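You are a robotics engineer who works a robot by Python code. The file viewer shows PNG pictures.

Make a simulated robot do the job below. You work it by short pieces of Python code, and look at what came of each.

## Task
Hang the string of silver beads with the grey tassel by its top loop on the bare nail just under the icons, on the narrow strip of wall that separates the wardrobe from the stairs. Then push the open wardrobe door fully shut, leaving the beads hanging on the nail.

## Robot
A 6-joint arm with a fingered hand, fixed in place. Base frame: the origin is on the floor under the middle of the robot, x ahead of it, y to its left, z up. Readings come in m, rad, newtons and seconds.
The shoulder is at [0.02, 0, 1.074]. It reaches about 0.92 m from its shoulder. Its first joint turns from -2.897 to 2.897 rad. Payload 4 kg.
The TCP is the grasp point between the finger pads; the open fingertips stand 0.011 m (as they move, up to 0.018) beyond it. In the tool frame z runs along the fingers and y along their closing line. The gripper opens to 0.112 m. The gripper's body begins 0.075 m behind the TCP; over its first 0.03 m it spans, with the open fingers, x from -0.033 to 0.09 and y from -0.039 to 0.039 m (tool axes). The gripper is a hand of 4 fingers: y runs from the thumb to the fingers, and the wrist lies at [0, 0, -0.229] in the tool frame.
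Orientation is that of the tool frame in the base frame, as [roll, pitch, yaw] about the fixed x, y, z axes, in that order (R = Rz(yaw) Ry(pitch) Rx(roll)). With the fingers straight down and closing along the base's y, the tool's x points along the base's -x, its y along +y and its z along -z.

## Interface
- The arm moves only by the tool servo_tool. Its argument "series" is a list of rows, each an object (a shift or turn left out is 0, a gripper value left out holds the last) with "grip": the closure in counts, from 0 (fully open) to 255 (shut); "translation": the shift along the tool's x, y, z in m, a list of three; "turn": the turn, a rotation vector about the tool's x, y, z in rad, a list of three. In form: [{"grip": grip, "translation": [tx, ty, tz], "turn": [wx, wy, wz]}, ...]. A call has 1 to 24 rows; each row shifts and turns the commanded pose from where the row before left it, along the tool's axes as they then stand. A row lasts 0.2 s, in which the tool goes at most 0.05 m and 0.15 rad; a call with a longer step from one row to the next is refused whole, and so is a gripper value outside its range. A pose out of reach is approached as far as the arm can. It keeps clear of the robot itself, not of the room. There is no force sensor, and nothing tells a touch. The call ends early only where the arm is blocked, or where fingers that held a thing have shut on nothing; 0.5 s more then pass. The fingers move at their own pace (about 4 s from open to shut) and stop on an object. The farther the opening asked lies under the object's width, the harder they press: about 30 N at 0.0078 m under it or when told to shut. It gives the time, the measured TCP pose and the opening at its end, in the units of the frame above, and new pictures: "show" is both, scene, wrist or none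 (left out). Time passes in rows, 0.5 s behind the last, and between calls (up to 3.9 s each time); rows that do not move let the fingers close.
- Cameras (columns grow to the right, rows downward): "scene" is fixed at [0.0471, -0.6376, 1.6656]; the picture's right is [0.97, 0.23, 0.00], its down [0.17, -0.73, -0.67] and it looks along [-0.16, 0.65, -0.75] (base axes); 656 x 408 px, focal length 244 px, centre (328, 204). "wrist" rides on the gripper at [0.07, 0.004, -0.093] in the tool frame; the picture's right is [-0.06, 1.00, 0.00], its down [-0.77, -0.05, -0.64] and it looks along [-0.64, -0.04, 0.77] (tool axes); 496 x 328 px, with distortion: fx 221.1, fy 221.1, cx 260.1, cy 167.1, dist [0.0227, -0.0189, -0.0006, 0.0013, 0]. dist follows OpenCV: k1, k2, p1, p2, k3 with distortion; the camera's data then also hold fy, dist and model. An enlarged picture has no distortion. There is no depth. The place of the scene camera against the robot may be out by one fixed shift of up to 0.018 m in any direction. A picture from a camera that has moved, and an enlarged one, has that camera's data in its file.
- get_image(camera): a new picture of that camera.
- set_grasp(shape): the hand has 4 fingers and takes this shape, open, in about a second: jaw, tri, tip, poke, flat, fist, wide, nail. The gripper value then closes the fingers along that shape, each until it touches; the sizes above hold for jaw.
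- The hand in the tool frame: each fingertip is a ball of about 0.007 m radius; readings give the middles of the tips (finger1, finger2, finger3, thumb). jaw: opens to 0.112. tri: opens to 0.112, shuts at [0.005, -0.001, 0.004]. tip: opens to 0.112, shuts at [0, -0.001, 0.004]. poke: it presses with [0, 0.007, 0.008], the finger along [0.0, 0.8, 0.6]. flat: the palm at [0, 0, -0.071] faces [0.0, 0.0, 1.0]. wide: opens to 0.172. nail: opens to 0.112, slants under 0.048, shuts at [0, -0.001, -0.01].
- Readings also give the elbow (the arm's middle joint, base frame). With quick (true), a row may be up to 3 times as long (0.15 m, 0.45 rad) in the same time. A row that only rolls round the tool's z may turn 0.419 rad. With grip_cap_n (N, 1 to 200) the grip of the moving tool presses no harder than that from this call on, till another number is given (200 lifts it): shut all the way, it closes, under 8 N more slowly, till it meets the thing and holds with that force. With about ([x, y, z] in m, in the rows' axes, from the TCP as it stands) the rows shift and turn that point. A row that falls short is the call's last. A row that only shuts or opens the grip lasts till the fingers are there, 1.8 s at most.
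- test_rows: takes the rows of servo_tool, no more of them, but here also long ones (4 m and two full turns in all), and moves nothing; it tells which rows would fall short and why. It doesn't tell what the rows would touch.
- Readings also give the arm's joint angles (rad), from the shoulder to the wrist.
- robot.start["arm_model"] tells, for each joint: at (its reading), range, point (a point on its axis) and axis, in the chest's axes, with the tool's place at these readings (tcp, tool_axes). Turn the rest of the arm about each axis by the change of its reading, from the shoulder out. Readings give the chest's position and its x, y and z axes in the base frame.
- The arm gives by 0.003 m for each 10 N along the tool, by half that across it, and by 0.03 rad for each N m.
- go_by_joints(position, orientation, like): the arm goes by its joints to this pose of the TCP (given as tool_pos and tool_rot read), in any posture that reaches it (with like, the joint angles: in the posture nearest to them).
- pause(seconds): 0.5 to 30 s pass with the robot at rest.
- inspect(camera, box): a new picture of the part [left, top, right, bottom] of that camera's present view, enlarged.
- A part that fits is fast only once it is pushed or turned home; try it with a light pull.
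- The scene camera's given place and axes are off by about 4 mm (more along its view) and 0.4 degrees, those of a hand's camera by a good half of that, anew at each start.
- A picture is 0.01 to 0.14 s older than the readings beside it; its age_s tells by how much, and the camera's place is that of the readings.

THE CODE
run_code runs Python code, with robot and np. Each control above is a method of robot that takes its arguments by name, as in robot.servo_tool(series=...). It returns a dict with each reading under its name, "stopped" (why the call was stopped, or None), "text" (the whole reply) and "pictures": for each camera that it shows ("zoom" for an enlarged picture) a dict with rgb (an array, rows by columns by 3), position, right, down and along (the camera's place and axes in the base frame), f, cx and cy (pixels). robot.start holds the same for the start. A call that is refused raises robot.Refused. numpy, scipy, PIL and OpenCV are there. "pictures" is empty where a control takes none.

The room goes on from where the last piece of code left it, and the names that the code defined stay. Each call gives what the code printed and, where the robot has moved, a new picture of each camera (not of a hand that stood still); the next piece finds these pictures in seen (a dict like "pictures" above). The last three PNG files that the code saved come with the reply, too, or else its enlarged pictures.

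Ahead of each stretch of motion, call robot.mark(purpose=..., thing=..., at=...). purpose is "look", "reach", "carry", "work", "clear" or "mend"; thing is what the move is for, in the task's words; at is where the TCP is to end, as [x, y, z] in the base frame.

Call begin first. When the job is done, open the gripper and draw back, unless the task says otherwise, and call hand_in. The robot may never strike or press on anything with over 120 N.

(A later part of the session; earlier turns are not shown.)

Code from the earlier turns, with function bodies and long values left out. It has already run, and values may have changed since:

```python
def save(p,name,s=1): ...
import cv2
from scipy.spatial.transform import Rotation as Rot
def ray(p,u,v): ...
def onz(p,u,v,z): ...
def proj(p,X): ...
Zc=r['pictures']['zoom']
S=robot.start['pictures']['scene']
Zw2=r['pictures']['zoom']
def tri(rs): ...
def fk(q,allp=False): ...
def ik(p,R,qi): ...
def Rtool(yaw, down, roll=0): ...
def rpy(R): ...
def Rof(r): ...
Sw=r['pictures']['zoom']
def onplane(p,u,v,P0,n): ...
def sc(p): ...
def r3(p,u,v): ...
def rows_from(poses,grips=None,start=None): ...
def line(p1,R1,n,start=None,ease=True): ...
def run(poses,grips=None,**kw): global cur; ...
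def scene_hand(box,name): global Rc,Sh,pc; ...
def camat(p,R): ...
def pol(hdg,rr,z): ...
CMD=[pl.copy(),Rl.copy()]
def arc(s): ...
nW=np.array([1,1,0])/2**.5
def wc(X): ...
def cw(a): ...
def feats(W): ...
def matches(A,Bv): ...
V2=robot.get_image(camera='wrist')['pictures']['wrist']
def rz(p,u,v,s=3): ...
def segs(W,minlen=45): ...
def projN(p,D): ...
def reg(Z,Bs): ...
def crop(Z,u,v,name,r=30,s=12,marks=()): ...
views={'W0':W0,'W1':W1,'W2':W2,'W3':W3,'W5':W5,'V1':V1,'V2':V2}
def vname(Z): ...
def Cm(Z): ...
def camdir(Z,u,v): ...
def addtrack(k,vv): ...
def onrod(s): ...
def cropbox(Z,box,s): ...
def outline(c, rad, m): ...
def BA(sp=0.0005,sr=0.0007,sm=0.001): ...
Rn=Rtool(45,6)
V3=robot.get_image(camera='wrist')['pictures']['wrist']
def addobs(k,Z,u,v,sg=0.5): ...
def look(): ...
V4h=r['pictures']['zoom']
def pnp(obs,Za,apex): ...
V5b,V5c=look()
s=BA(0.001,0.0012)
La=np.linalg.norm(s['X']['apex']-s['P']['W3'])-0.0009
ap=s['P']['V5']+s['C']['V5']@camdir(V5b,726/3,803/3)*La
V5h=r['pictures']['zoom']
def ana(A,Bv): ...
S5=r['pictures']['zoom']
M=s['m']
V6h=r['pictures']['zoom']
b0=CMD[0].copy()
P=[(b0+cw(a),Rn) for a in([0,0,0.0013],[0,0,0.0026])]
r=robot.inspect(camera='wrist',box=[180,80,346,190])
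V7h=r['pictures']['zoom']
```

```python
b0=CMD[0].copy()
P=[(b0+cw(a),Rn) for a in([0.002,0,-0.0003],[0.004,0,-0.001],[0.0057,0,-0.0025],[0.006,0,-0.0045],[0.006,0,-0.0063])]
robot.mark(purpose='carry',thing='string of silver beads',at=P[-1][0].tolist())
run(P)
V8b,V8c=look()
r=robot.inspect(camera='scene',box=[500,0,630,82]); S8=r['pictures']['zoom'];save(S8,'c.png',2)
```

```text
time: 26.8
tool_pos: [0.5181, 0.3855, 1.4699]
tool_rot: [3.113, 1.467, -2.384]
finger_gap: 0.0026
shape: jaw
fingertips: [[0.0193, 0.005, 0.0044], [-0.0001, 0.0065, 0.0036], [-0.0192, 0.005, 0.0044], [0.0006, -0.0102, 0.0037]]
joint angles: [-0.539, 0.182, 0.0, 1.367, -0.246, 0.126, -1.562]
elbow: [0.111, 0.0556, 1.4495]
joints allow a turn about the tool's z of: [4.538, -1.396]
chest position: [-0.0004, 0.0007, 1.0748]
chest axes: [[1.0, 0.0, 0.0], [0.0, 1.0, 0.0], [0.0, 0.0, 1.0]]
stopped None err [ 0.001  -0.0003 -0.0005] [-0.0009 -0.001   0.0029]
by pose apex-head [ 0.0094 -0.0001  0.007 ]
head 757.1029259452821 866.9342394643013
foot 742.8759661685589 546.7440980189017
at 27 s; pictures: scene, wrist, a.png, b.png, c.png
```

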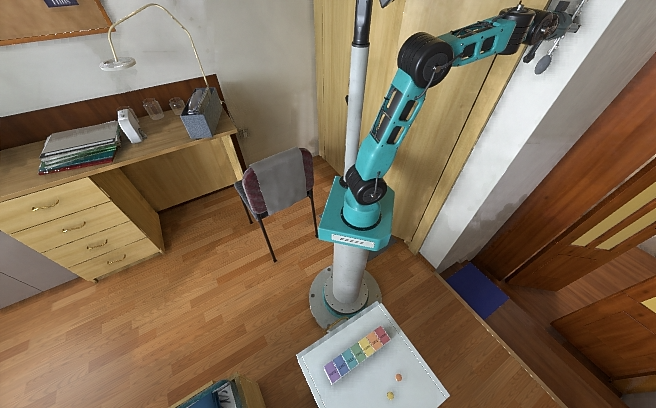

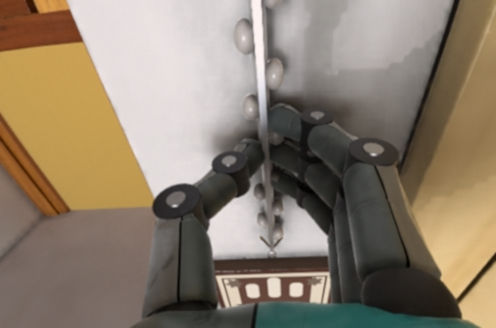

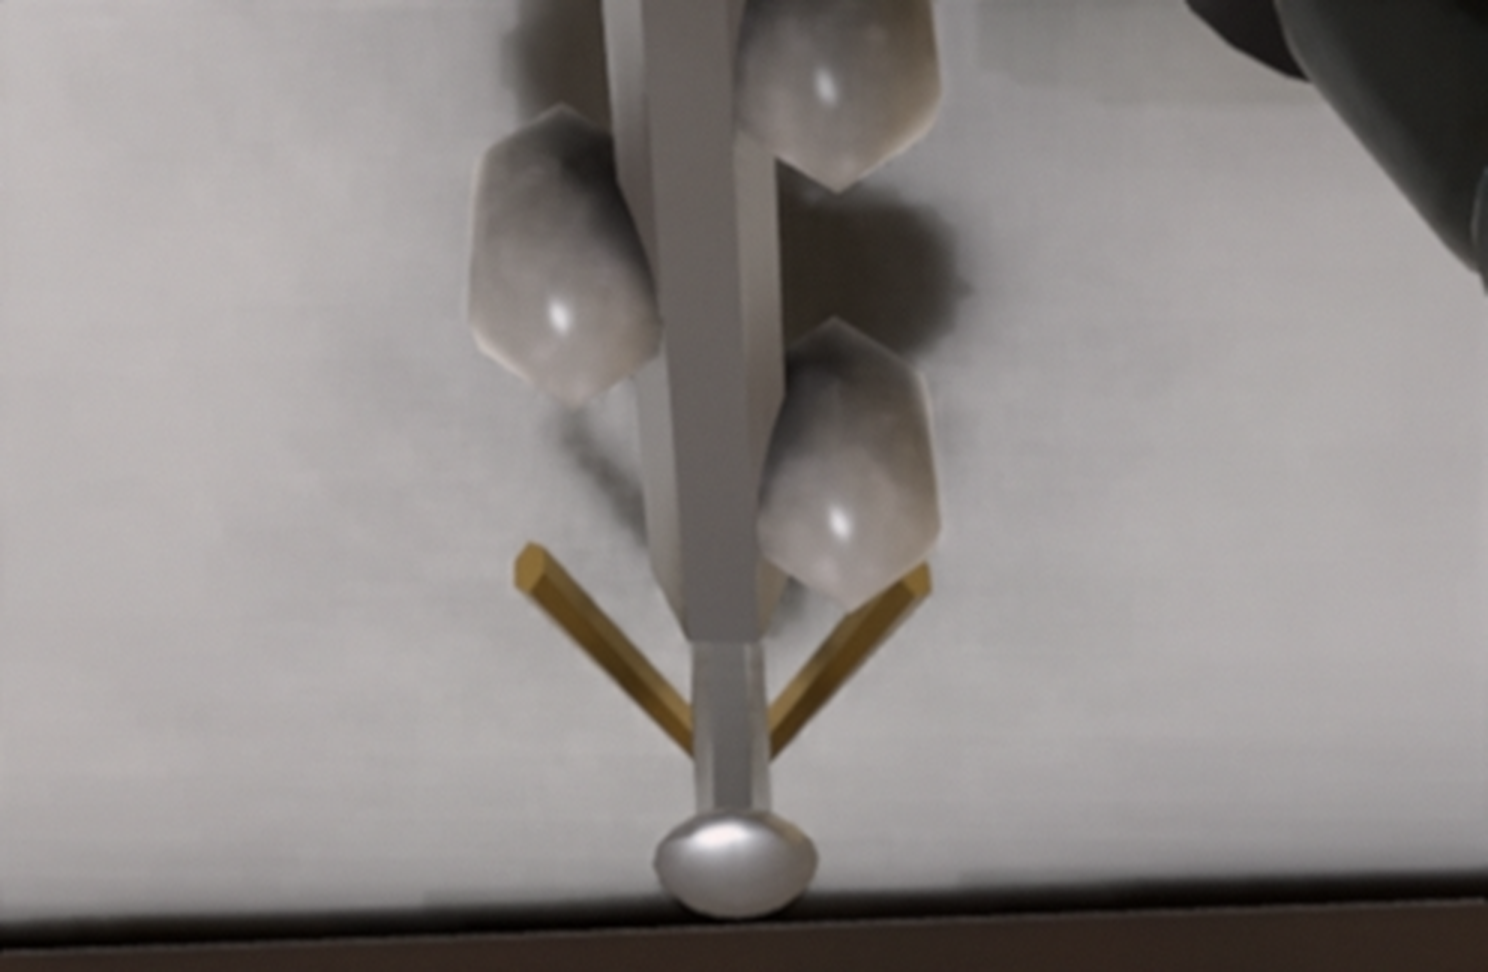

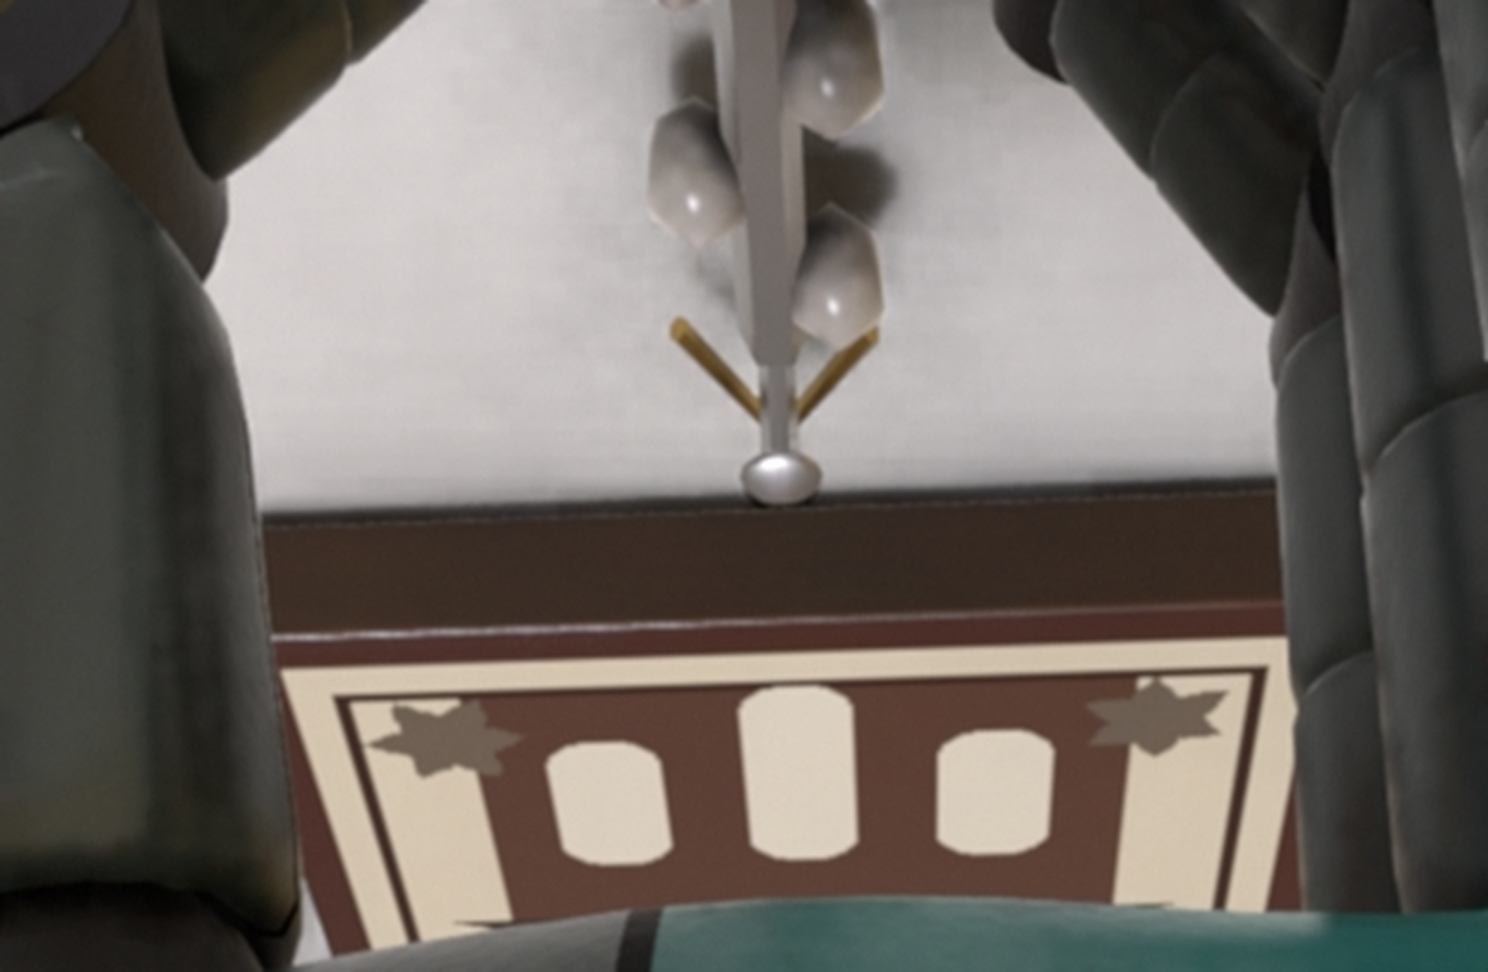

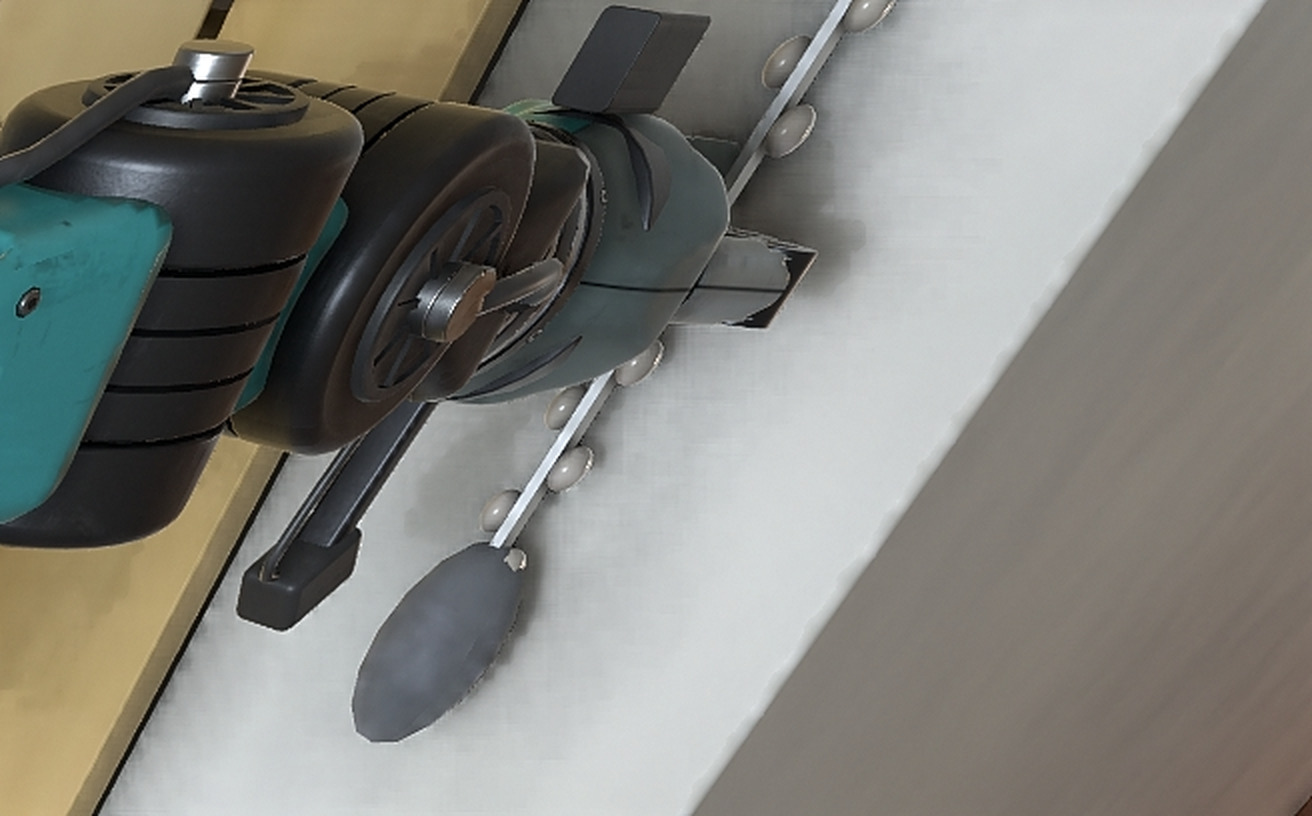

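```python
robot.mark(purpose='clear',thing='string of silver beads',at=CMD[0].tolist())
cur=robot.servo_tool(series=[{'grip':175}]);print(cur['text'])
V9b,V9c=look()
r=robot.inspect(camera='scene',box=[500,0,630,82]); S9=r['pictures']['zoom'];save(S9,'b.png',2)
```

```text
time: 28.4
tool_pos: [0.5189, 0.3848, 1.4677]
tool_rot: [3.105, 1.463, -2.393]
finger_gap: 0.0347
shape: jaw
fingertips: [[0.0192, 0.0236, 0.0044], [0.0002, 0.0235, 0.004], [-0.0195, 0.0233, 0.0047], [0.0003, -0.0255, 0.0031]]
joint angles: [-0.539, 0.182, 0.0, 1.37, -0.246, 0.126, -1.562]
elbow: [0.111, 0.0556, 1.4495]
joints allow a turn about the tool's z of: [4.538, -1.396]
chest position: [-0.0004, 0.0007, 1.0748]
chest axes: [[1.0, 0.0, 0.0], [0.0, 1.0, 0.0], [0.0, 0.0, 1.0]]
by pose apex-head [0.0116 0.0015 0.0061]
head 722.4767153350059 925.0881260860154
foot 710.8945909599058 599.5545917478245
at 28 s; pictures: scene, wrist, a.png, b.png
```

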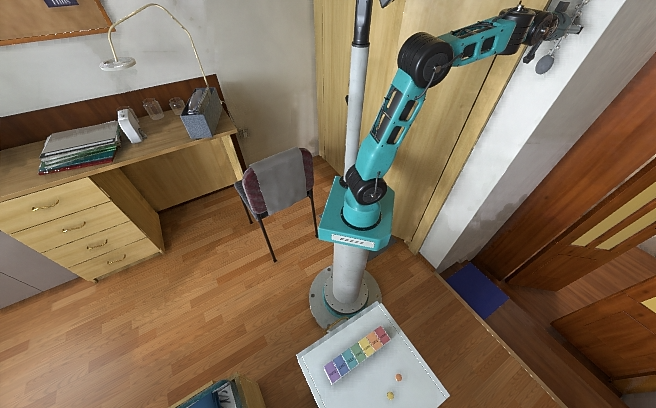

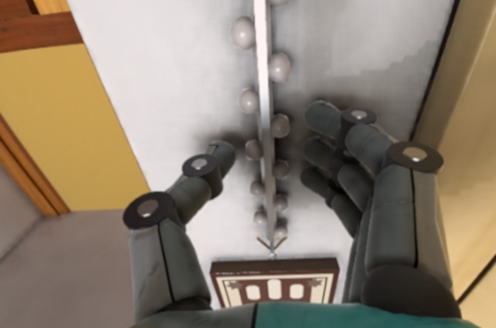

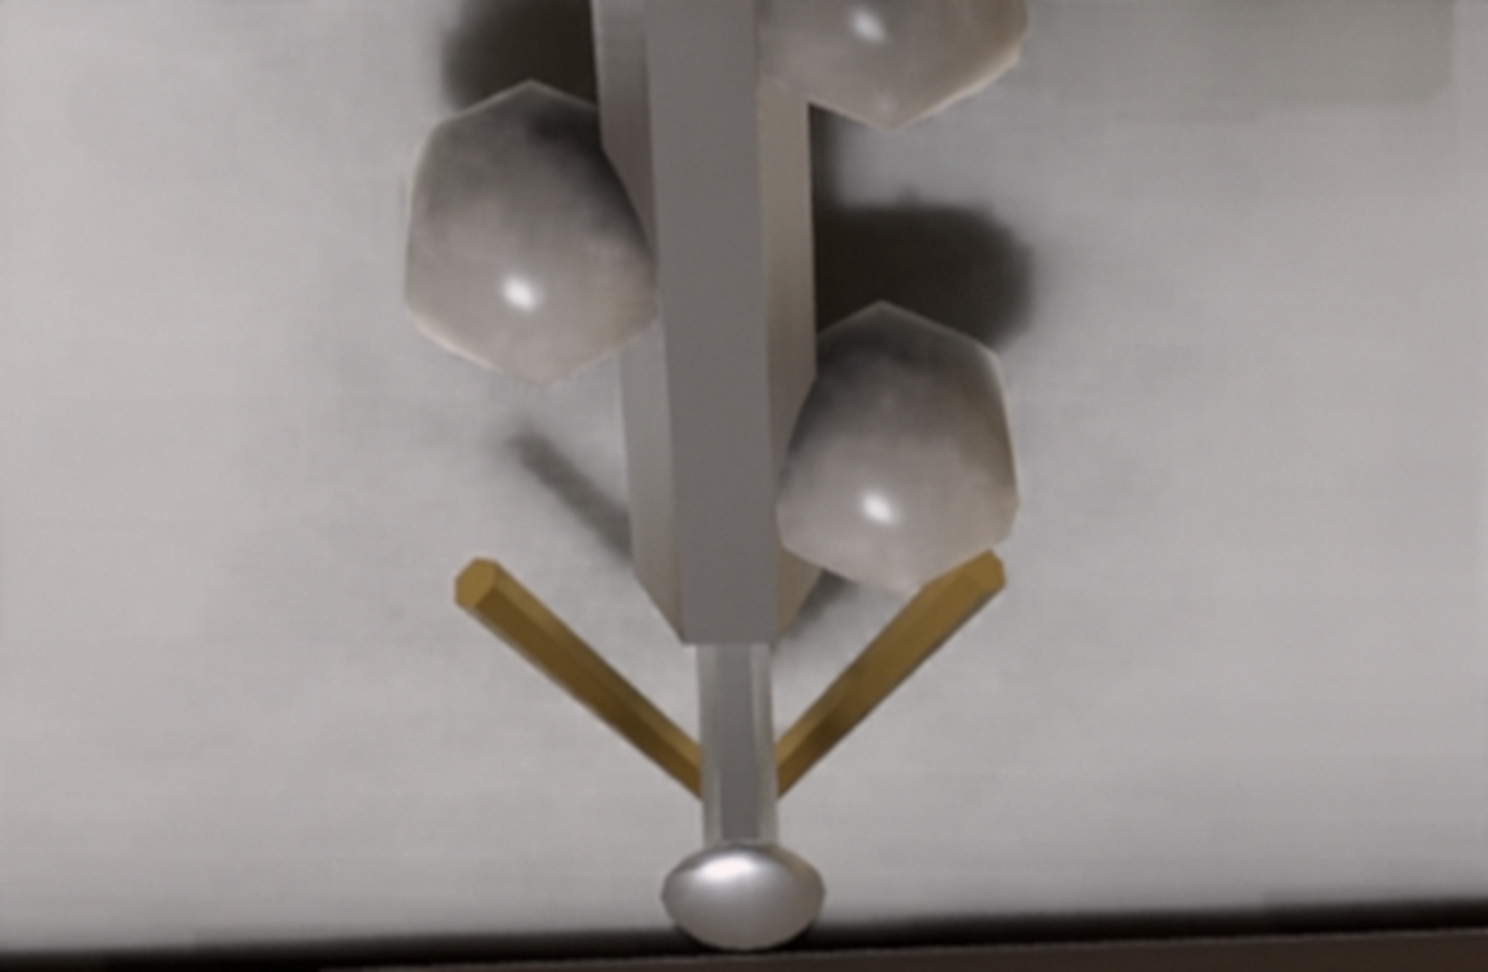

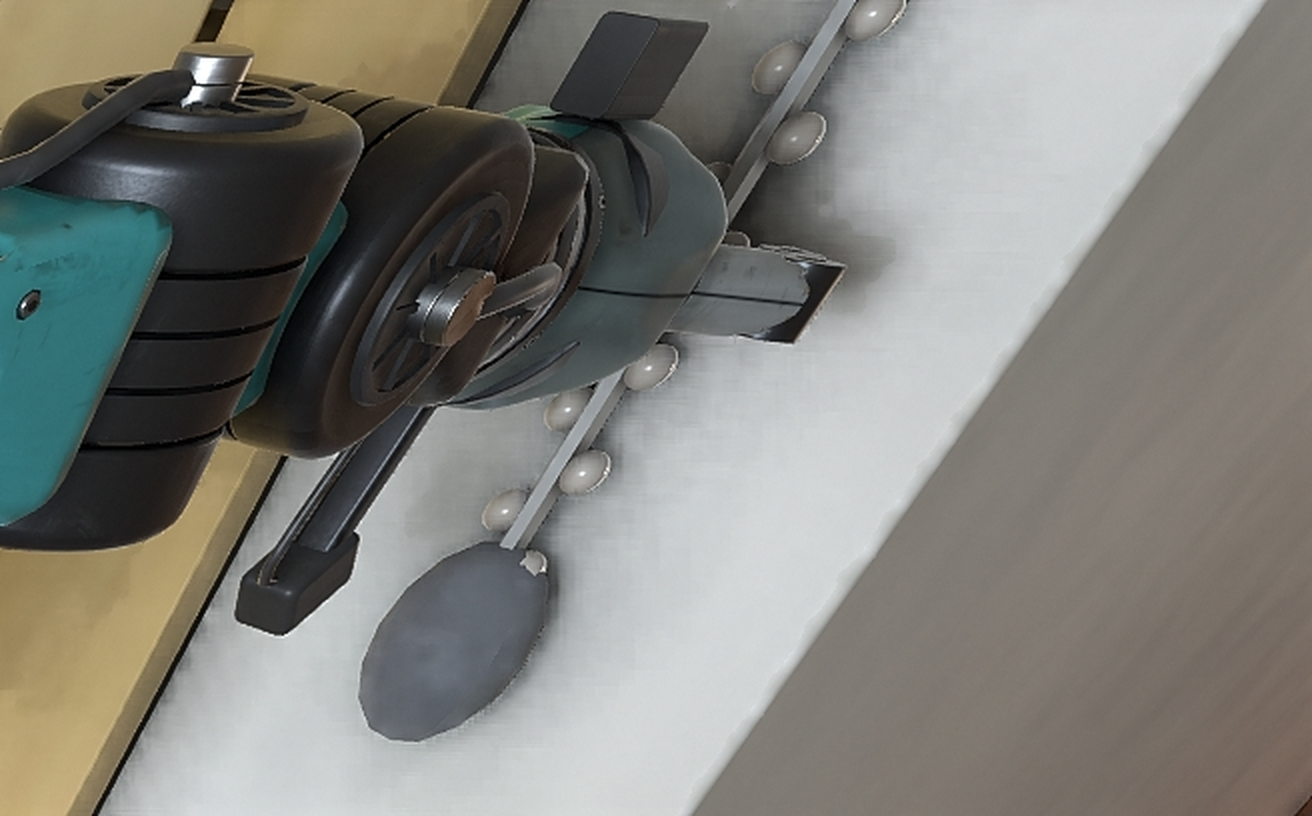

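```python
SOFF=np.array([-0.009,0.0065,0])
def wcam(Z):
    q=dict(Z);C=Cm(Z)@Rot.from_rotvec(M[:3]).as_matrix();q['position']=Z['position']+Cm(Z)@M[3:]
    q['right'],q['down'],q['along']=C.T;return q
def flat(r_): o,d=r_;o=o.copy();d=d.copy();o[2]=0;d[2]=0;return o,d/np.linalg.norm(d)
def tri2(rs):
    A=np.zeros((2,2));b=np.zeros(2)
    for o,d in map(flat,rs):
        Mx=np.eye(2)-np.outer(d[:2],d[:2]);A+=Mx;b+=Mx@o[:2]
    X=np.r_[np.linalg.solve(A,b),0];return X,wc(X),[round(float(np.cross(X-o,d)[2]),4) for o,d in map(flat,rs)]
print('hinge gap',tri2([ray(wcam(V2),1352/3,0),ray(wcam(V2),1190/3,430/3),ray(wcam(V3),495,114),ray(wcam(V3),428,243),ray(sc(Sw),256/1.5,0),ray(sc(Sw),0,565/1.5),ray(wcam(Zw2),990/2,285/2)]))
print('frame edge',tri2([ray(wcam(V2),1040/3,0),ray(sc(Sw),421/1.5,0),ray(wcam(Zw2),990/2,480/2)]))
for z in (0.04,0.06,0.08,0.1):
    a=onz(sc(Zc),388/1.5,343/1.5,z);b=onz(sc(Zc),277/1.5,303/1.5,z);print(z,a,wc(a),np.degrees(np.arctan2(*(b-a)[[1,0]])))
r=robot.inspect(camera='scene',box=[300,0,480,112]); Sd=r['pictures']['zoom'];save(Sd,'a.png',2)
r=robot.inspect(camera='scene',box=[300,80,480,260]); Sd2=r['pictures']['zoom'];save(Sd2,'b.png',2)
r=robot.inspect(camera='scene',box=[360,220,440,270]); Sd3=r['pictures']['zoom'];save(Sd3,'c.png',2)
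```

```text
hinge gap (array([0.4041, 0.4948, 0.    ]), array([0.6356, 0.0642, 0.    ]), [0.0013, 0.0021, -0.0014, -0.0004, -0.0014, -0.0034, 0.0032])
frame edge (array([0.4697, 0.4674, 0.    ]), array([ 0.6626, -0.0016,  0.    ]), [0.0018, -0.0011, -0.0007])
0.04 [0.4276 0.5447 0.04  ] [0.6875 0.0828 0.04  ] 168.3655842939673
0.06 [0.4228 0.5302 0.06  ] [0.6739 0.0759 0.06  ] 168.36558429396723
0.08 [0.418  0.5158 0.08  ] [0.6603 0.0691 0.08  ] 168.36558429396726
0.1 [0.4133 0.5013 0.1   ] [0.6467 0.0623 0.1   ] 168.3655842939673
at 28 s; pictures: a.png, b.png, c.png
```

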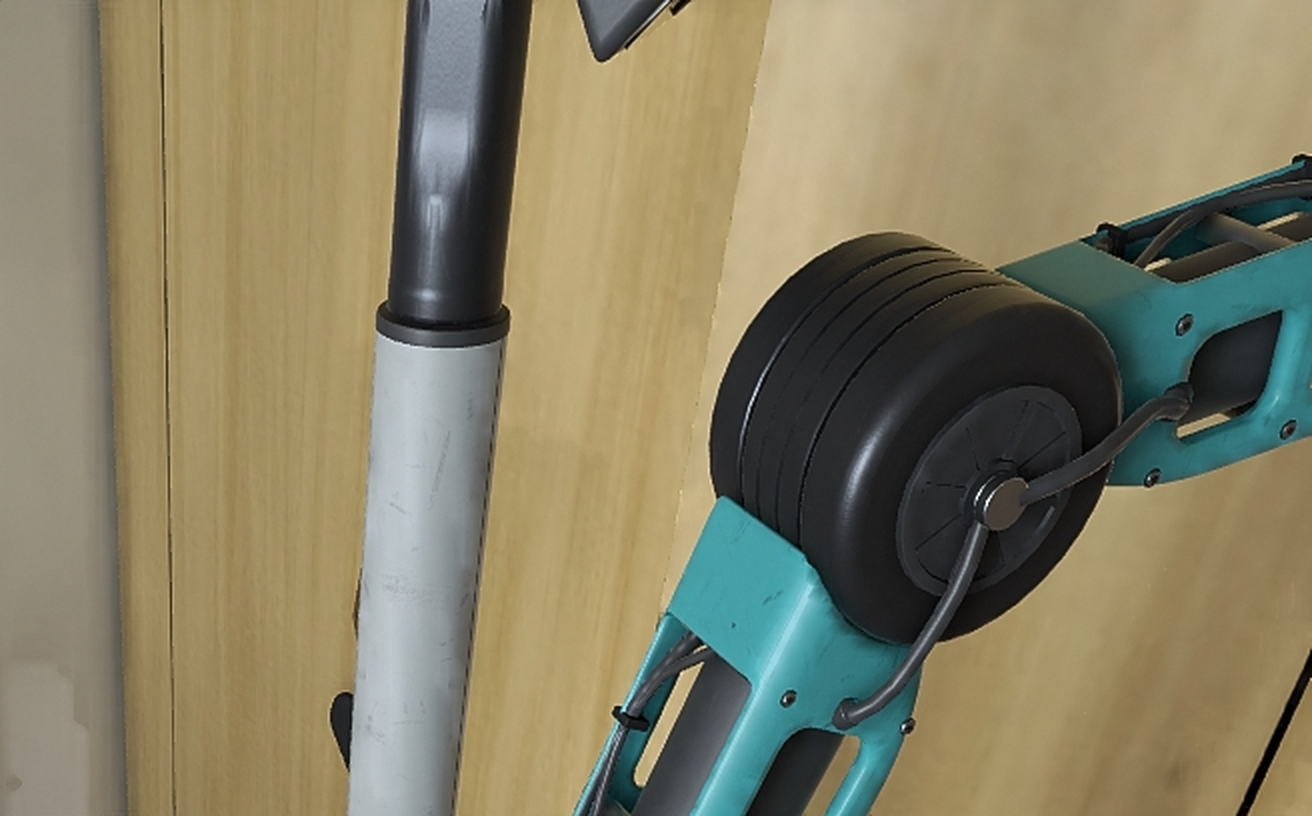

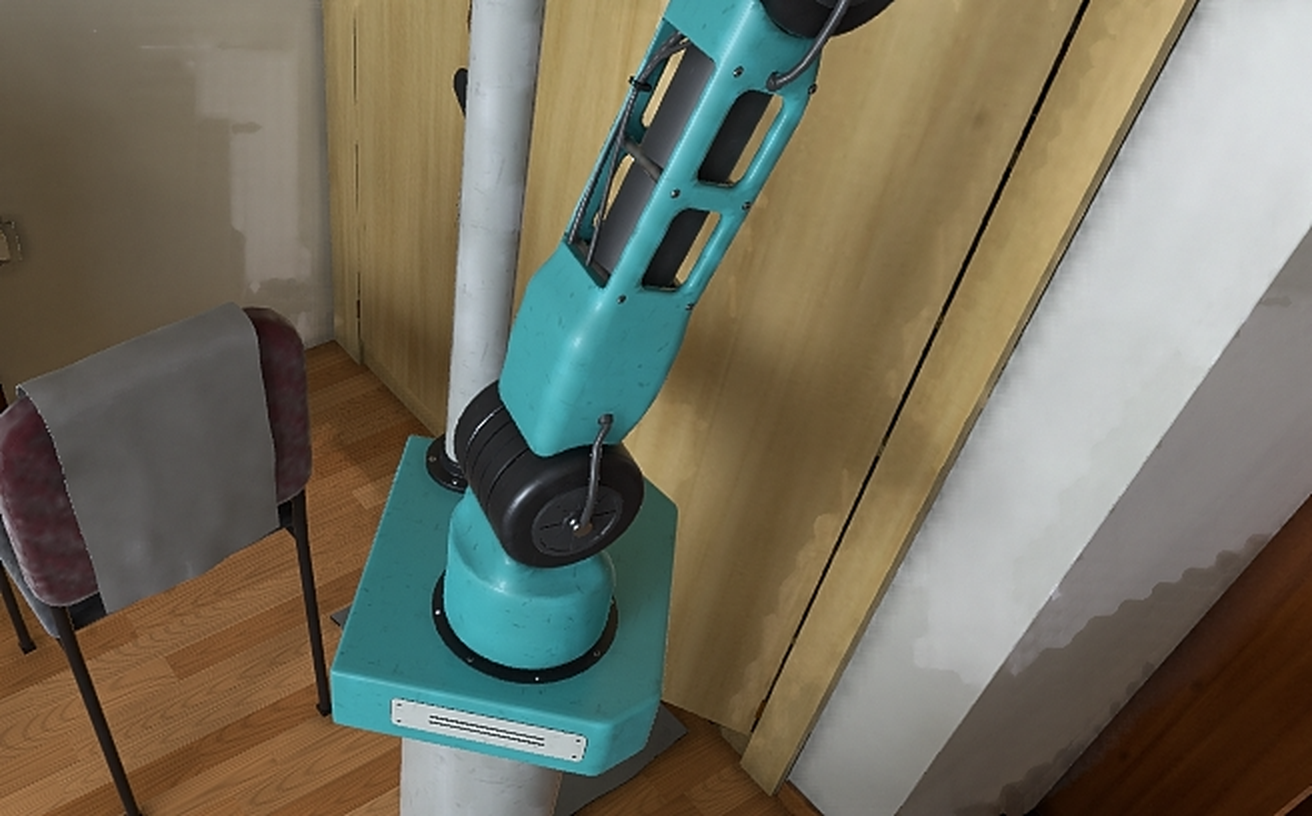

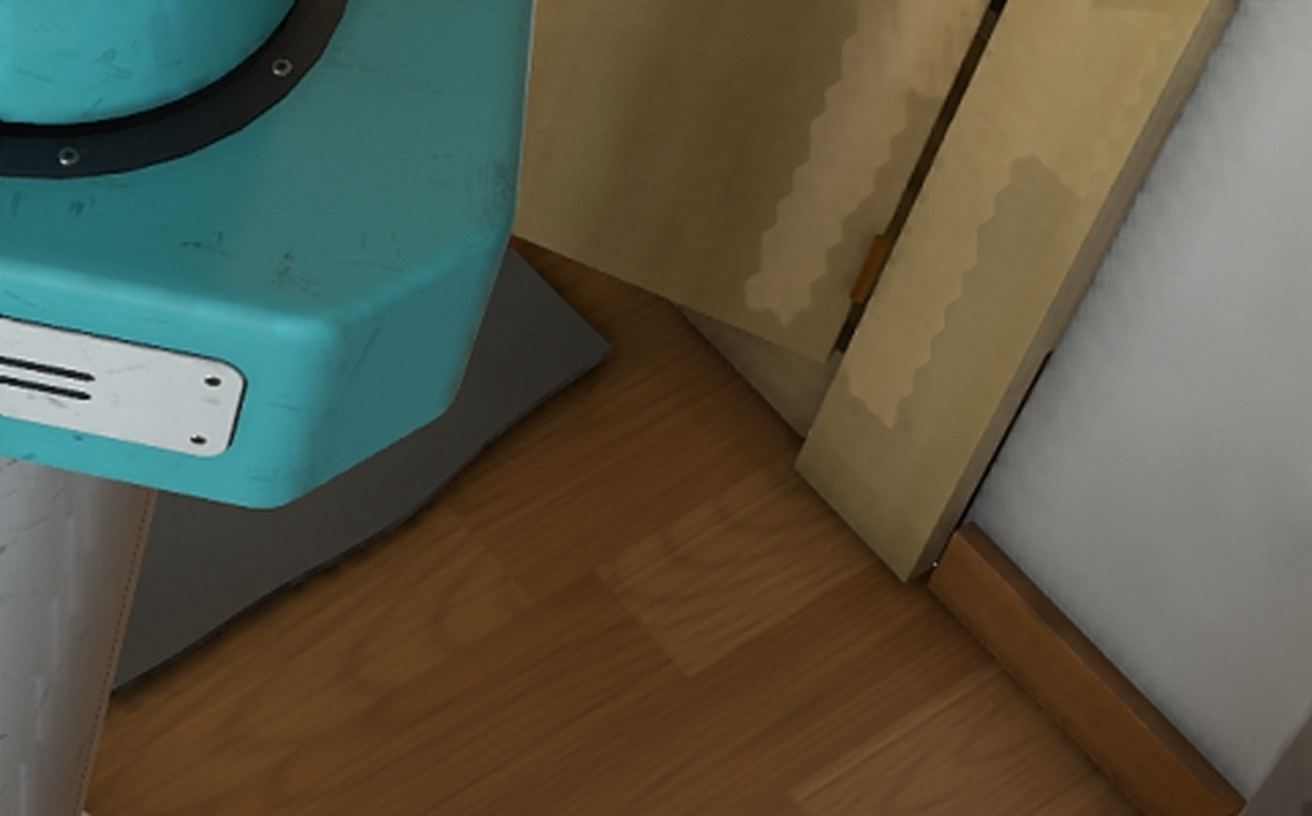

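```python
HG=np.array([0.402,0.494,0.])
def dvec(ang): a=np.radians(135+ang);return np.array([np.cos(a),np.sin(a),0]),np.array([np.sin(a),-np.cos(a),0])
a=onz(sc(Sd3),828/2,360/2,0.09);b=onz(sc(Sd3),513/2,235/2,0.09);print(a,np.degrees(np.arctan2(*(b-a)[[1,0]])))
u,nn=dvec(33.3);print(u,nn)
for Z,uu,vv in [(Sd,771/2,0),(Sd,664/2,600/2),(S,393,107),(S,390,127)]:
    X=onplane(sc(Z),uu,vv,HG,nn);print(X,(X-HG)@u)
for uu,vv in [(795,467),(905,581),(803,438),(675,305)]: print(wc(onz(sc(Sd3),uu/2,vv/2,0)))
for uu,vv in [(336,340),(360,366),(435,435)]: print(wc(onz(sc(Sd2),uu/2,vv/2,0)))
q=np.array(cur['joint angles'])
for rr in(0.25,0.3,0.35):
  for z in (1.30,1.40):
    for ang in (42,33,15,0):
        u,nn=dvec(ang);X=HG+rr*u+[0,0,z]
        hdg=np.degrees(np.arctan2(X[1],X[0]-0.02))
        yaw=np.clip(45+ang,hdg-12,hdg+4)
        R=Rtool(yaw,0);qq,e=ik(X-0.011*R[:,2],R,[-1.2,0.2,0,1.6,0,-0.2,-1.57]);print(rr,z,ang,X,round(hdg),round(yaw),qq,round(e,4))
```

```text
[0.41   0.5035 0.09  ] 165.9818266887109
[-0.9792  0.2028  0.    ] [0.2028 0.9792 0.    ]
[0.046  0.5677 1.4935] 0.3635582574436564
[0.0483 0.5672 1.2003] 0.3611802221859894
[0.079  0.5609 1.0892] 0.3298376029612036
[0.0847 0.5597 0.982 ] 0.3240399936894659
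[0.6499 0.0606 0.    ]
[ 0.6502 -0.0121  0.    ]
[0.6647 0.0705 0.    ]
[ 0.6649  0.1602 -0.    ]
[ 0.6555  1.465  -0.    ]
[0.6535 1.3471 0.    ]
[ 0.6703  1.0477 -0.    ]
0.25 1.3 42 [0.1523 0.5071 1.3   ] 75 79 [-1.188  -0.0149  0.      2.2828 -0.2552 -0.681  -1.7335] 0.0
0.25 1.3 33 [0.1575 0.546  1.3   ] 76 78 [-1.2678  0.0722  0.      2.1743 -0.1198 -0.6723 -1.6456] 0.0
0.25 1.3 15 [0.1855 0.619  1.3   ] 75 63 [-1.523   0.2892  0.      1.8893  0.5013 -0.5478 -1.2928] 0.0
0.25 1.3 0 [0.2252 0.6708 1.3   ] 73 61 [-1.4503  0.425   0.      1.6624  0.437  -0.4755 -1.3601] 0.0
0.25 1.4 42 [0.1523 0.5071 1.4   ] 75 79 [-1.2051 -0.1226  0.      2.0319 -0.1909 -0.3329 -1.6338] 0.0
0.25 1.4 33 [0.1575 0.546  1.4   ] 76 78 [-1.2744 -0.0272  0.      1.9328 -0.0921 -0.3335 -1.601 ] 0.0
0.25 1.4 15 [0.1855 0.619  1.4   ] 75 63 [-1.51    0.2029  0.      1.654   0.4252 -0.262  -1.4541] 0.0
0.25 1.4 0 [0.2252 0.6708 1.4   ] 73 61 [-1.4425  0.3594  0.      1.4206  0.3856 -0.1943 -1.4926] 0.0
0.3 1.3 42 [0.1024 0.5097 1.3   ] 81 85 [-1.2773 -0.0336  0.      2.304  -0.2629 -0.6824 -1.7389] 0.0
0.3 1.3 33 [0.1086 0.5564 1.3   ] 81 78 [-1.4903  0.0748  0.      2.1723  0.1647 -0.6697 -1.4679] 0.0
0.3 1.3 15 [0.1422 0.644  1.3   ] 79 67 [-1.5865  0.3215  0.      1.8369  0.4842 -0.5328 -1.3097] 0.0
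0.3 1.3 0 [0.1899 0.7061 1.3   ] 76 64 [-1.4991  0.4836  0.      1.5596  0.4149 -0.4375 -1.3863] 0.0
0.3 1.4 42 [0.1024 0.5097 1.4   ] 81 85 [-1.2957 -0.1425  0.      2.0509 -0.1954 -0.3318 -1.6351] 0.0
0.3 1.4 33 [0.1086 0.5564 1.4   ] 81 78 [-1.4814 -0.0251  0.      1.9307  0.1269 -0.3325 -1.5291] 0.0
0.3 1.4 15 [0.1422 0.644  1.4   ] 79 67 [-1.575   0.2399  0.      1.6014  0.4146 -0.2487 -1.4629] 0.0
0.3 1.4 0 [0.1899 0.7061 1.4   ] 76 64 [-1.4929  0.4279  0.      1.3096  0.3723 -0.1555 -1.5104] 0.0
0.35 1.3 42 [0.0525 0.5123 1.3   ] 86 87 [-1.4856 -0.0495  0.      2.3146 -0.0428 -0.6939 -1.5981] 0.0
0.35 1.3 33 [0.0596 0.5668 1.3   ] 86 78 [-1.6974  0.1068  0.      2.1455  0.4226 -0.637  -1.3094] 0.0
0.35 1.3 15 [0.0989 0.669  1.3   ] 83 71 [-1.6453  0.3618  0.      1.7702  0.4645 -0.5121 -1.33  ] 0.0
0.35 1.3 0 [0.1545 0.7415 1.3   ] 80 68 [-1.5441  0.5513  0.      1.4371  0.3929 -0.3891 -1.4148] 0.0
0.35 1.4 42 [0.0525 0.5123 1.4   ] 86 87 [-1.4889 -0.1557  0.      2.0616 -0.0314 -0.3351 -1.5811] 0.0
0.35 1.4 33 [0.0596 0.5668 1.4   ] 86 78 [-1.6781  0.0031  0.      1.9036  0.3341 -0.3186 -1.4625] 0.0
0.35 1.4 15 [0.0989 0.669  1.4   ] 83 71 [-1.6353  0.2862  0.      1.5333  0.4024 -0.2296 -1.4742] 0.0
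0.35 1.4 0 [0.1545 0.7415 1.4   ] 80 68 [-1.5395  0.5089  0.      1.1719  0.3595 -0.1031 -1.5321] 0.0
at 28 s; pictures: none, as the robot has not moved
```

```python
u,nn=dvec(42);Rd=Rtool(79,0);pd=HG+0.29*u+[0,0,1.42]-0.011*Rd[:,2]
b0=CMD[0].copy();ctrl=[b0,b0-0.17*nW,pol(58,0.52,1.43),pd]
def bez(t): return (1-t)**3*ctrl[0]+3*(1-t)**2*t*ctrl[1]+3*(1-t)*t*t*ctrl[2]+t**3*ctrl[3]
tt=np.linspace(0,1,400);pts=np.array([bez(t) for t in tt]);L=np.r_[0,np.cumsum(np.linalg.norm(np.diff(pts,axis=0),axis=1))];print(L[-1])
w=np.array([0.2,0.35,0.5,0.7,0.9]+[1]*7+[0.75,0.4]);ss=np.cumsum(w)/w.sum()
P=[];q=np.array(cur['joint angles']);u33,n33=dvec(34)
for s_ in ss:
    p=bez(np.interp(s_*L[-1],L,tt));k=np.clip((s_-0.12)/0.88,0,1)
    R=Rtool(45+34*k,6*(1-k));P.append((p,R));q,e=ik(p,R,q)
    print(wc(p),'door gap',round(-(p-HG)@n33,3),q,round(e,4))
print(robot.test_rows(series=rows_from(P))['text'])
```

```text
0.4598638159423972
[ 0.6299 -0.0926  1.4704] door gap 0.091 [-0.5376  0.1557  0.      1.3997 -0.2483  0.1195 -1.567 ] 0.0
[ 0.6151 -0.0914  1.4701] door gap 0.103 [-0.5296  0.1157  0.      1.4525 -0.256   0.1071 -1.5701] 0.0
[ 0.5942 -0.0873  1.4693] door gap 0.118 [-0.5252  0.0589  0.      1.5256 -0.2599  0.0914 -1.5743] 0.0
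[ 0.567  -0.0756  1.467 ] door gap 0.134 [-0.5095 -0.0127  0.      1.6198 -0.3034  0.065  -1.5817] 0.0
[ 0.5389 -0.0503  1.4622] door gap 0.143 [-0.5114 -0.0876  0.      1.7229 -0.3573  0.0293 -1.5934] 0.0
[ 0.5182 -0.0139  1.4557] door gap 0.14 [-0.5684 -0.1461  0.      1.8101 -0.3629 -0.0084 -1.6039] 0.0
[0.5047 0.026  1.449 ] door gap 0.129 [-0.6631 -0.1815  0.      1.8727 -0.3313 -0.0462 -1.61  ] 0.0
[0.4947 0.0668 1.4427] door gap 0.114 [-0.7785 -0.1994  0.      1.9174 -0.2794 -0.0848 -1.6113] 0.0
[0.4856 0.108  1.4368] door gap 0.099 [-0.9032 -0.2042  0.      1.9488 -0.2181 -0.124  -1.6082] 0.0
[0.476  0.1492 1.4315] door gap 0.084 [-1.03   -0.1993  0.      1.9698 -0.1542 -0.1627 -1.6012] 0.0
[0.4647 0.19   1.427 ] door gap 0.07 [-1.1549 -0.1879  0.      1.9829 -0.0915 -0.1997 -1.5911] 0.0
[0.4507 0.23   1.4232] door gap 0.059 [-1.2763 -0.1728  0.      1.9901 -0.0317 -0.2338 -1.5785] 0.0
[0.438  0.2592 1.421 ] door gap 0.054 [-1.3649 -0.1607  0.      1.9927  0.0113 -0.2569 -1.5678] 0.0
[0.4304 0.2744 1.42  ] door gap 0.051 [-1.4114 -0.1543  0.      1.9934  0.0337 -0.2683 -1.5618] 0.0
every row is in reach
fingertips at the last pose, as now bent (base frame): [[0.089, 0.507, 1.4], [0.089, 0.507, 1.419], [0.089, 0.507, 1.438], [0.138, 0.497, 1.419]]
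at 28 s; pictures: scene, wrist
```

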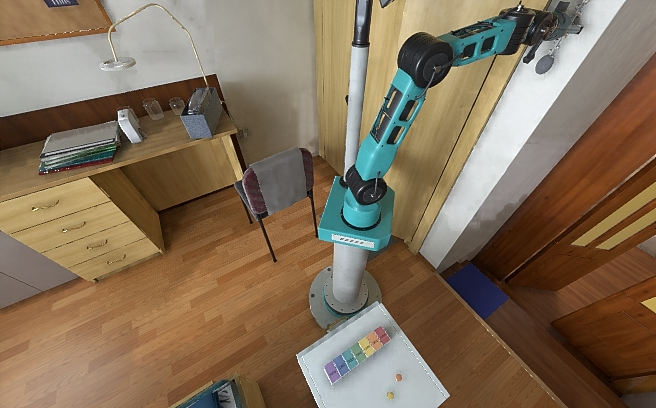

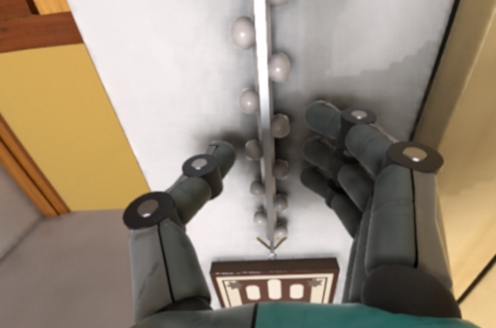

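```python
robot.mark(purpose='clear',thing='string of silver beads',at=P[3][0].tolist())
run(P[:4],show='wrist');D0=cur['pictures']['wrist'];save(D0,'a.png',2)
robot.mark(purpose='reach',thing='wardrobe door',at=P[-1][0].tolist())
run(P[4:],[225]*len(P[4:]))
D1=robot.get_image(camera='wrist')['pictures']['wrist'];save(D1,'b.png',3)
r=robot.inspect(camera='scene',box=[500,0,630,82]); S10=r['pictures']['zoom'];save(S10,'c.png',2)
```

```text
time: 29.7
tool_pos: [0.4561, 0.3485, 1.466]
tool_rot: [3.112, 1.469, -2.361]
finger_gap: 0.0351
shape: jaw
fingertips: [[0.0192, 0.0236, 0.0044], [0.0002, 0.0235, 0.004], [-0.0195, 0.0233, 0.0047], [0.0003, -0.0255, 0.0031]]
joint angles: [-0.515, -0.01, 0.0, 1.618, -0.295, 0.066, -1.58]
elbow: [0.0488, 0.0129, 1.4605]
joints allow a turn about the tool's z of: [4.538, -1.396]
chest position: [-0.0004, 0.0007, 1.0748]
chest axes: [[1.0, 0.0, 0.0], [0.0, 1.0, 0.0], [0.0, 0.0, 1.0]]
stopped None err [ 0.0017  0.001  -0.001 ] [0.0034 0.002  0.0034]
time: 32.0
tool_pos: [0.1105, 0.5008, 1.4178]
tool_rot: [0.944, 1.566, 2.32]
finger_gap: 0.0127
shape: jaw
fingertips: [[0.0198, 0.015, 0.005], [-0.0005, 0.0136, 0.0051], [-0.0189, 0.0144, 0.0048], [-0.0003, -0.0152, 0.0034]]
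joint angles: [-1.412, -0.147, 0.0, 1.993, 0.038, -0.279, -1.557]
elbow: [0.0164, -0.0206, 1.4656]
joints allow a turn about the tool's z of: [4.538, -1.396]
chest position: [-0.0004, 0.0007, 1.0748]
chest axes: [[1.0, 0.0, 0.0], [0.0, 1.0, 0.0], [0.0, 0.0, 1.0]]
stopped None err [ 0.0002  0.0024 -0.0022] [ 0.0028 -0.0028  0.0039]
at 32 s; pictures: scene, wrist, a.png, b.png, c.png
```

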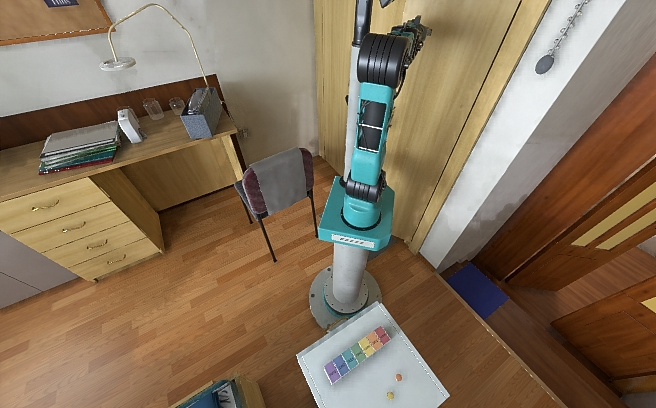

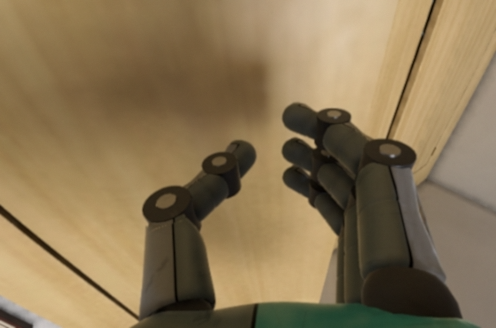

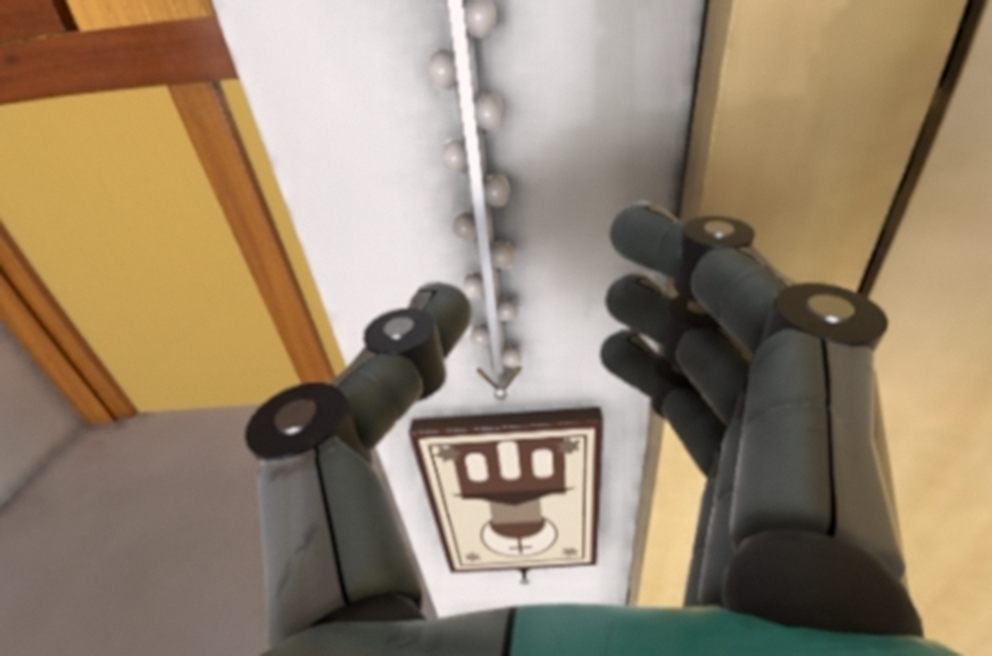

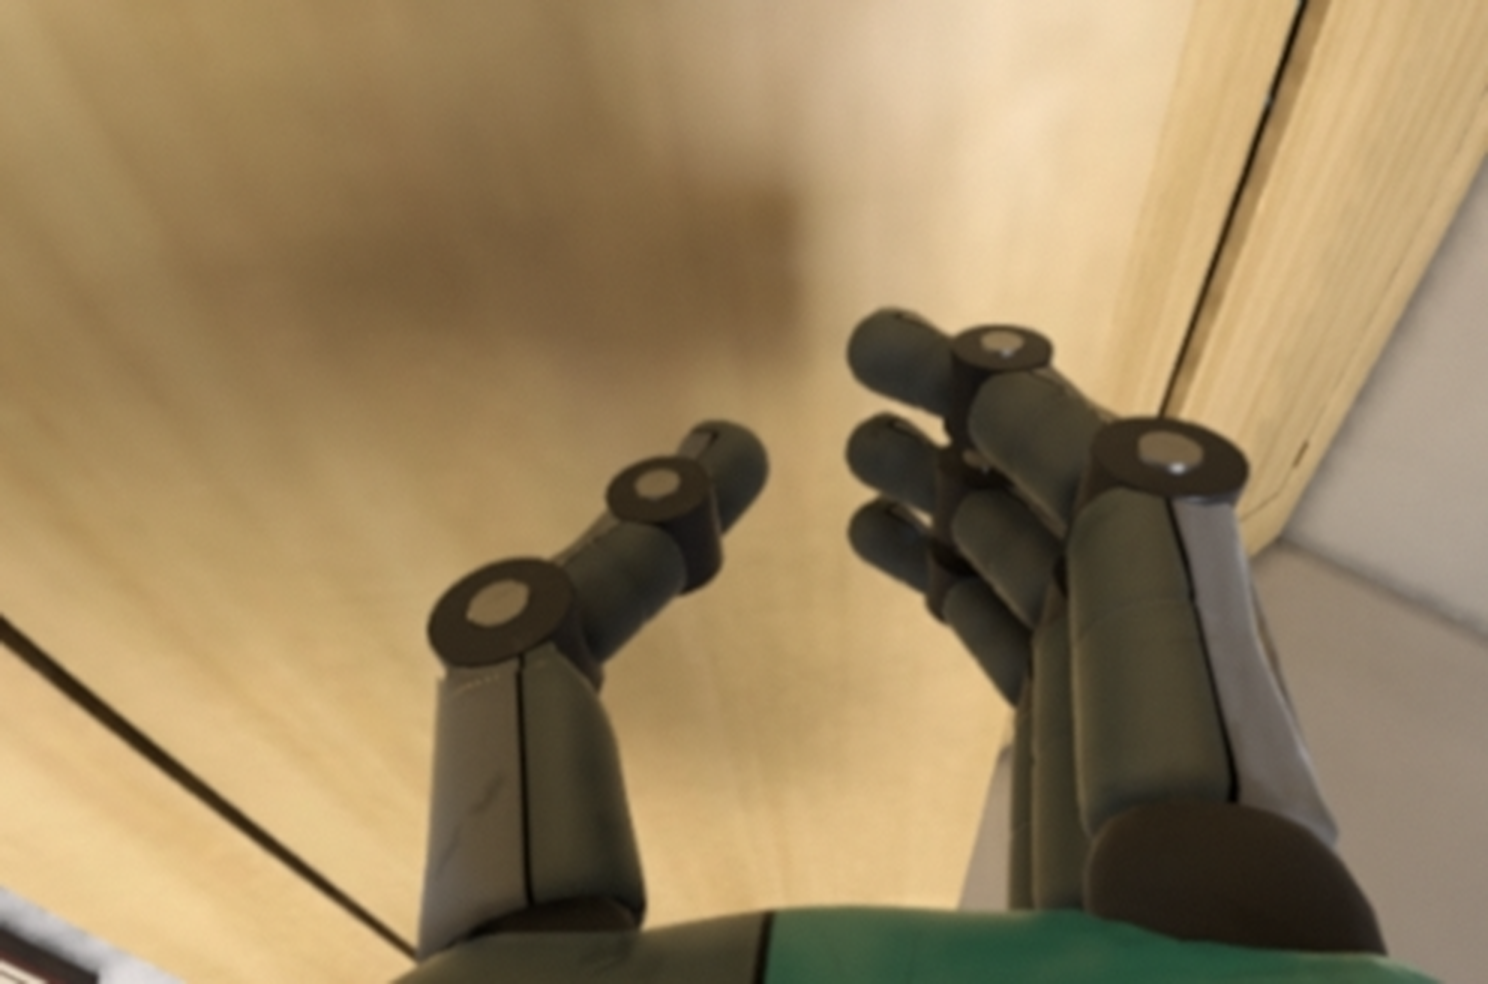

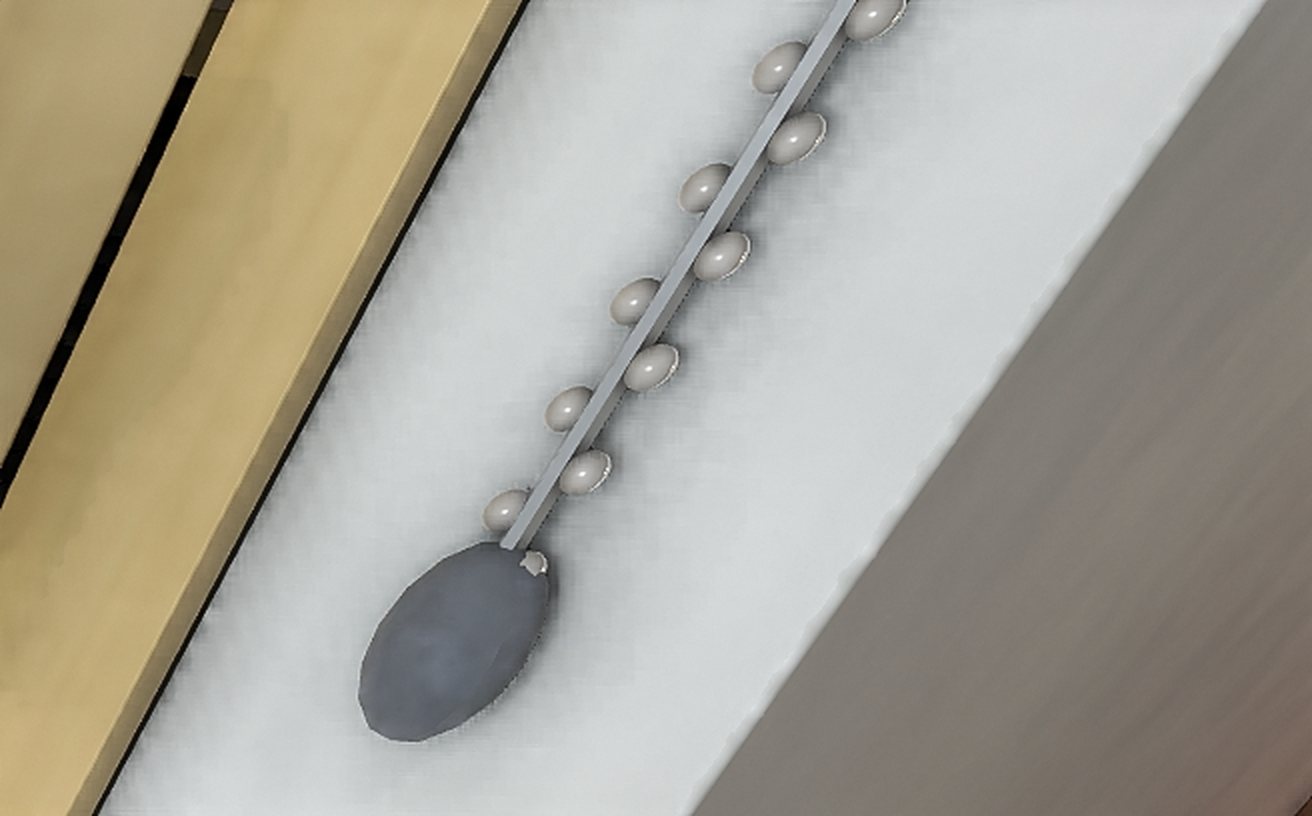

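```python
r=robot.inspect(camera='wrist',box=[330,0,496,150]); D1a=r['pictures']['zoom'];save(D1a,'a.png',3)
r=robot.inspect(camera='wrist',box=[0,190,208,328]); D1b=r['pictures']['zoom'];save(D1b,'b.png',3)
print('hinge',tri2([ray(wcam(V2),1352/3,0),ray(wcam(V2),1190/3,430/3),ray(wcam(V3),495,114),ray(wcam(D0),975/2,0),ray(wcam(D0),868/2,285/2),ray(wcam(D1),0,626/3),ray(wcam(D1),415/3,955/3)]))
print('free edge',tri2([ray(wcam(D1),1197/3,0),ray(wcam(D1),1105/3,350/3),ray(wcam(D1),960/3,900/3),ray(sc(Sd),771/2,0),ray(sc(Sd),664/2,300)]))
print('frame front edge',tri2([ray(wcam(V2),1040/3,0),ray(wcam(D0),735/2,0),ray(wcam(D1),0,885/3),ray(wcam(D1),170/3,980/3)]))
for ang in(30,32,34):
    u,nn=dvec(ang);X=onplane(wcam(D1),1197/3,0,HG,nn);print(ang,X,(X-HG)@u)
print('next door gap',[wc(onplane(wcam(D1),uu/3,0,0.64*nW,nW)) for uu in(1300,1308,1328)])
```

```text
hinge (array([0.404 , 0.5002, 0.    ]), array([0.6393, 0.068 , 0.    ]), [0.0006, 0.0014, -0.0014, -0.0008, 0.0003, 0.0, -0.0003])
free edge (array([0.0473, 0.5791, 0.    ]), array([0.4429, 0.3761, 0.    ]), [-0.0006, -0.0003, 0.0009, 0.0012, -0.0012])
frame front edge (array([0.4575, 0.4436, 0.    ]), array([ 0.6372, -0.0099,  0.    ]), [0.0004, -0.0004, 0.001, -0.0011])
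30 [0.0451 0.5896 1.363 ] 0.3695009024335185
32 [0.0489 0.5755 1.3618] 0.36239819481889896
34 [0.0526 0.5619 1.3606] 0.35598893777107676
next door gap [array([0.64  , 0.8475, 1.4059]), array([0.64  , 0.8592, 1.4068]), array([0.64  , 0.89  , 1.4093])]
at 32 s; pictures: a.png, b.png
```

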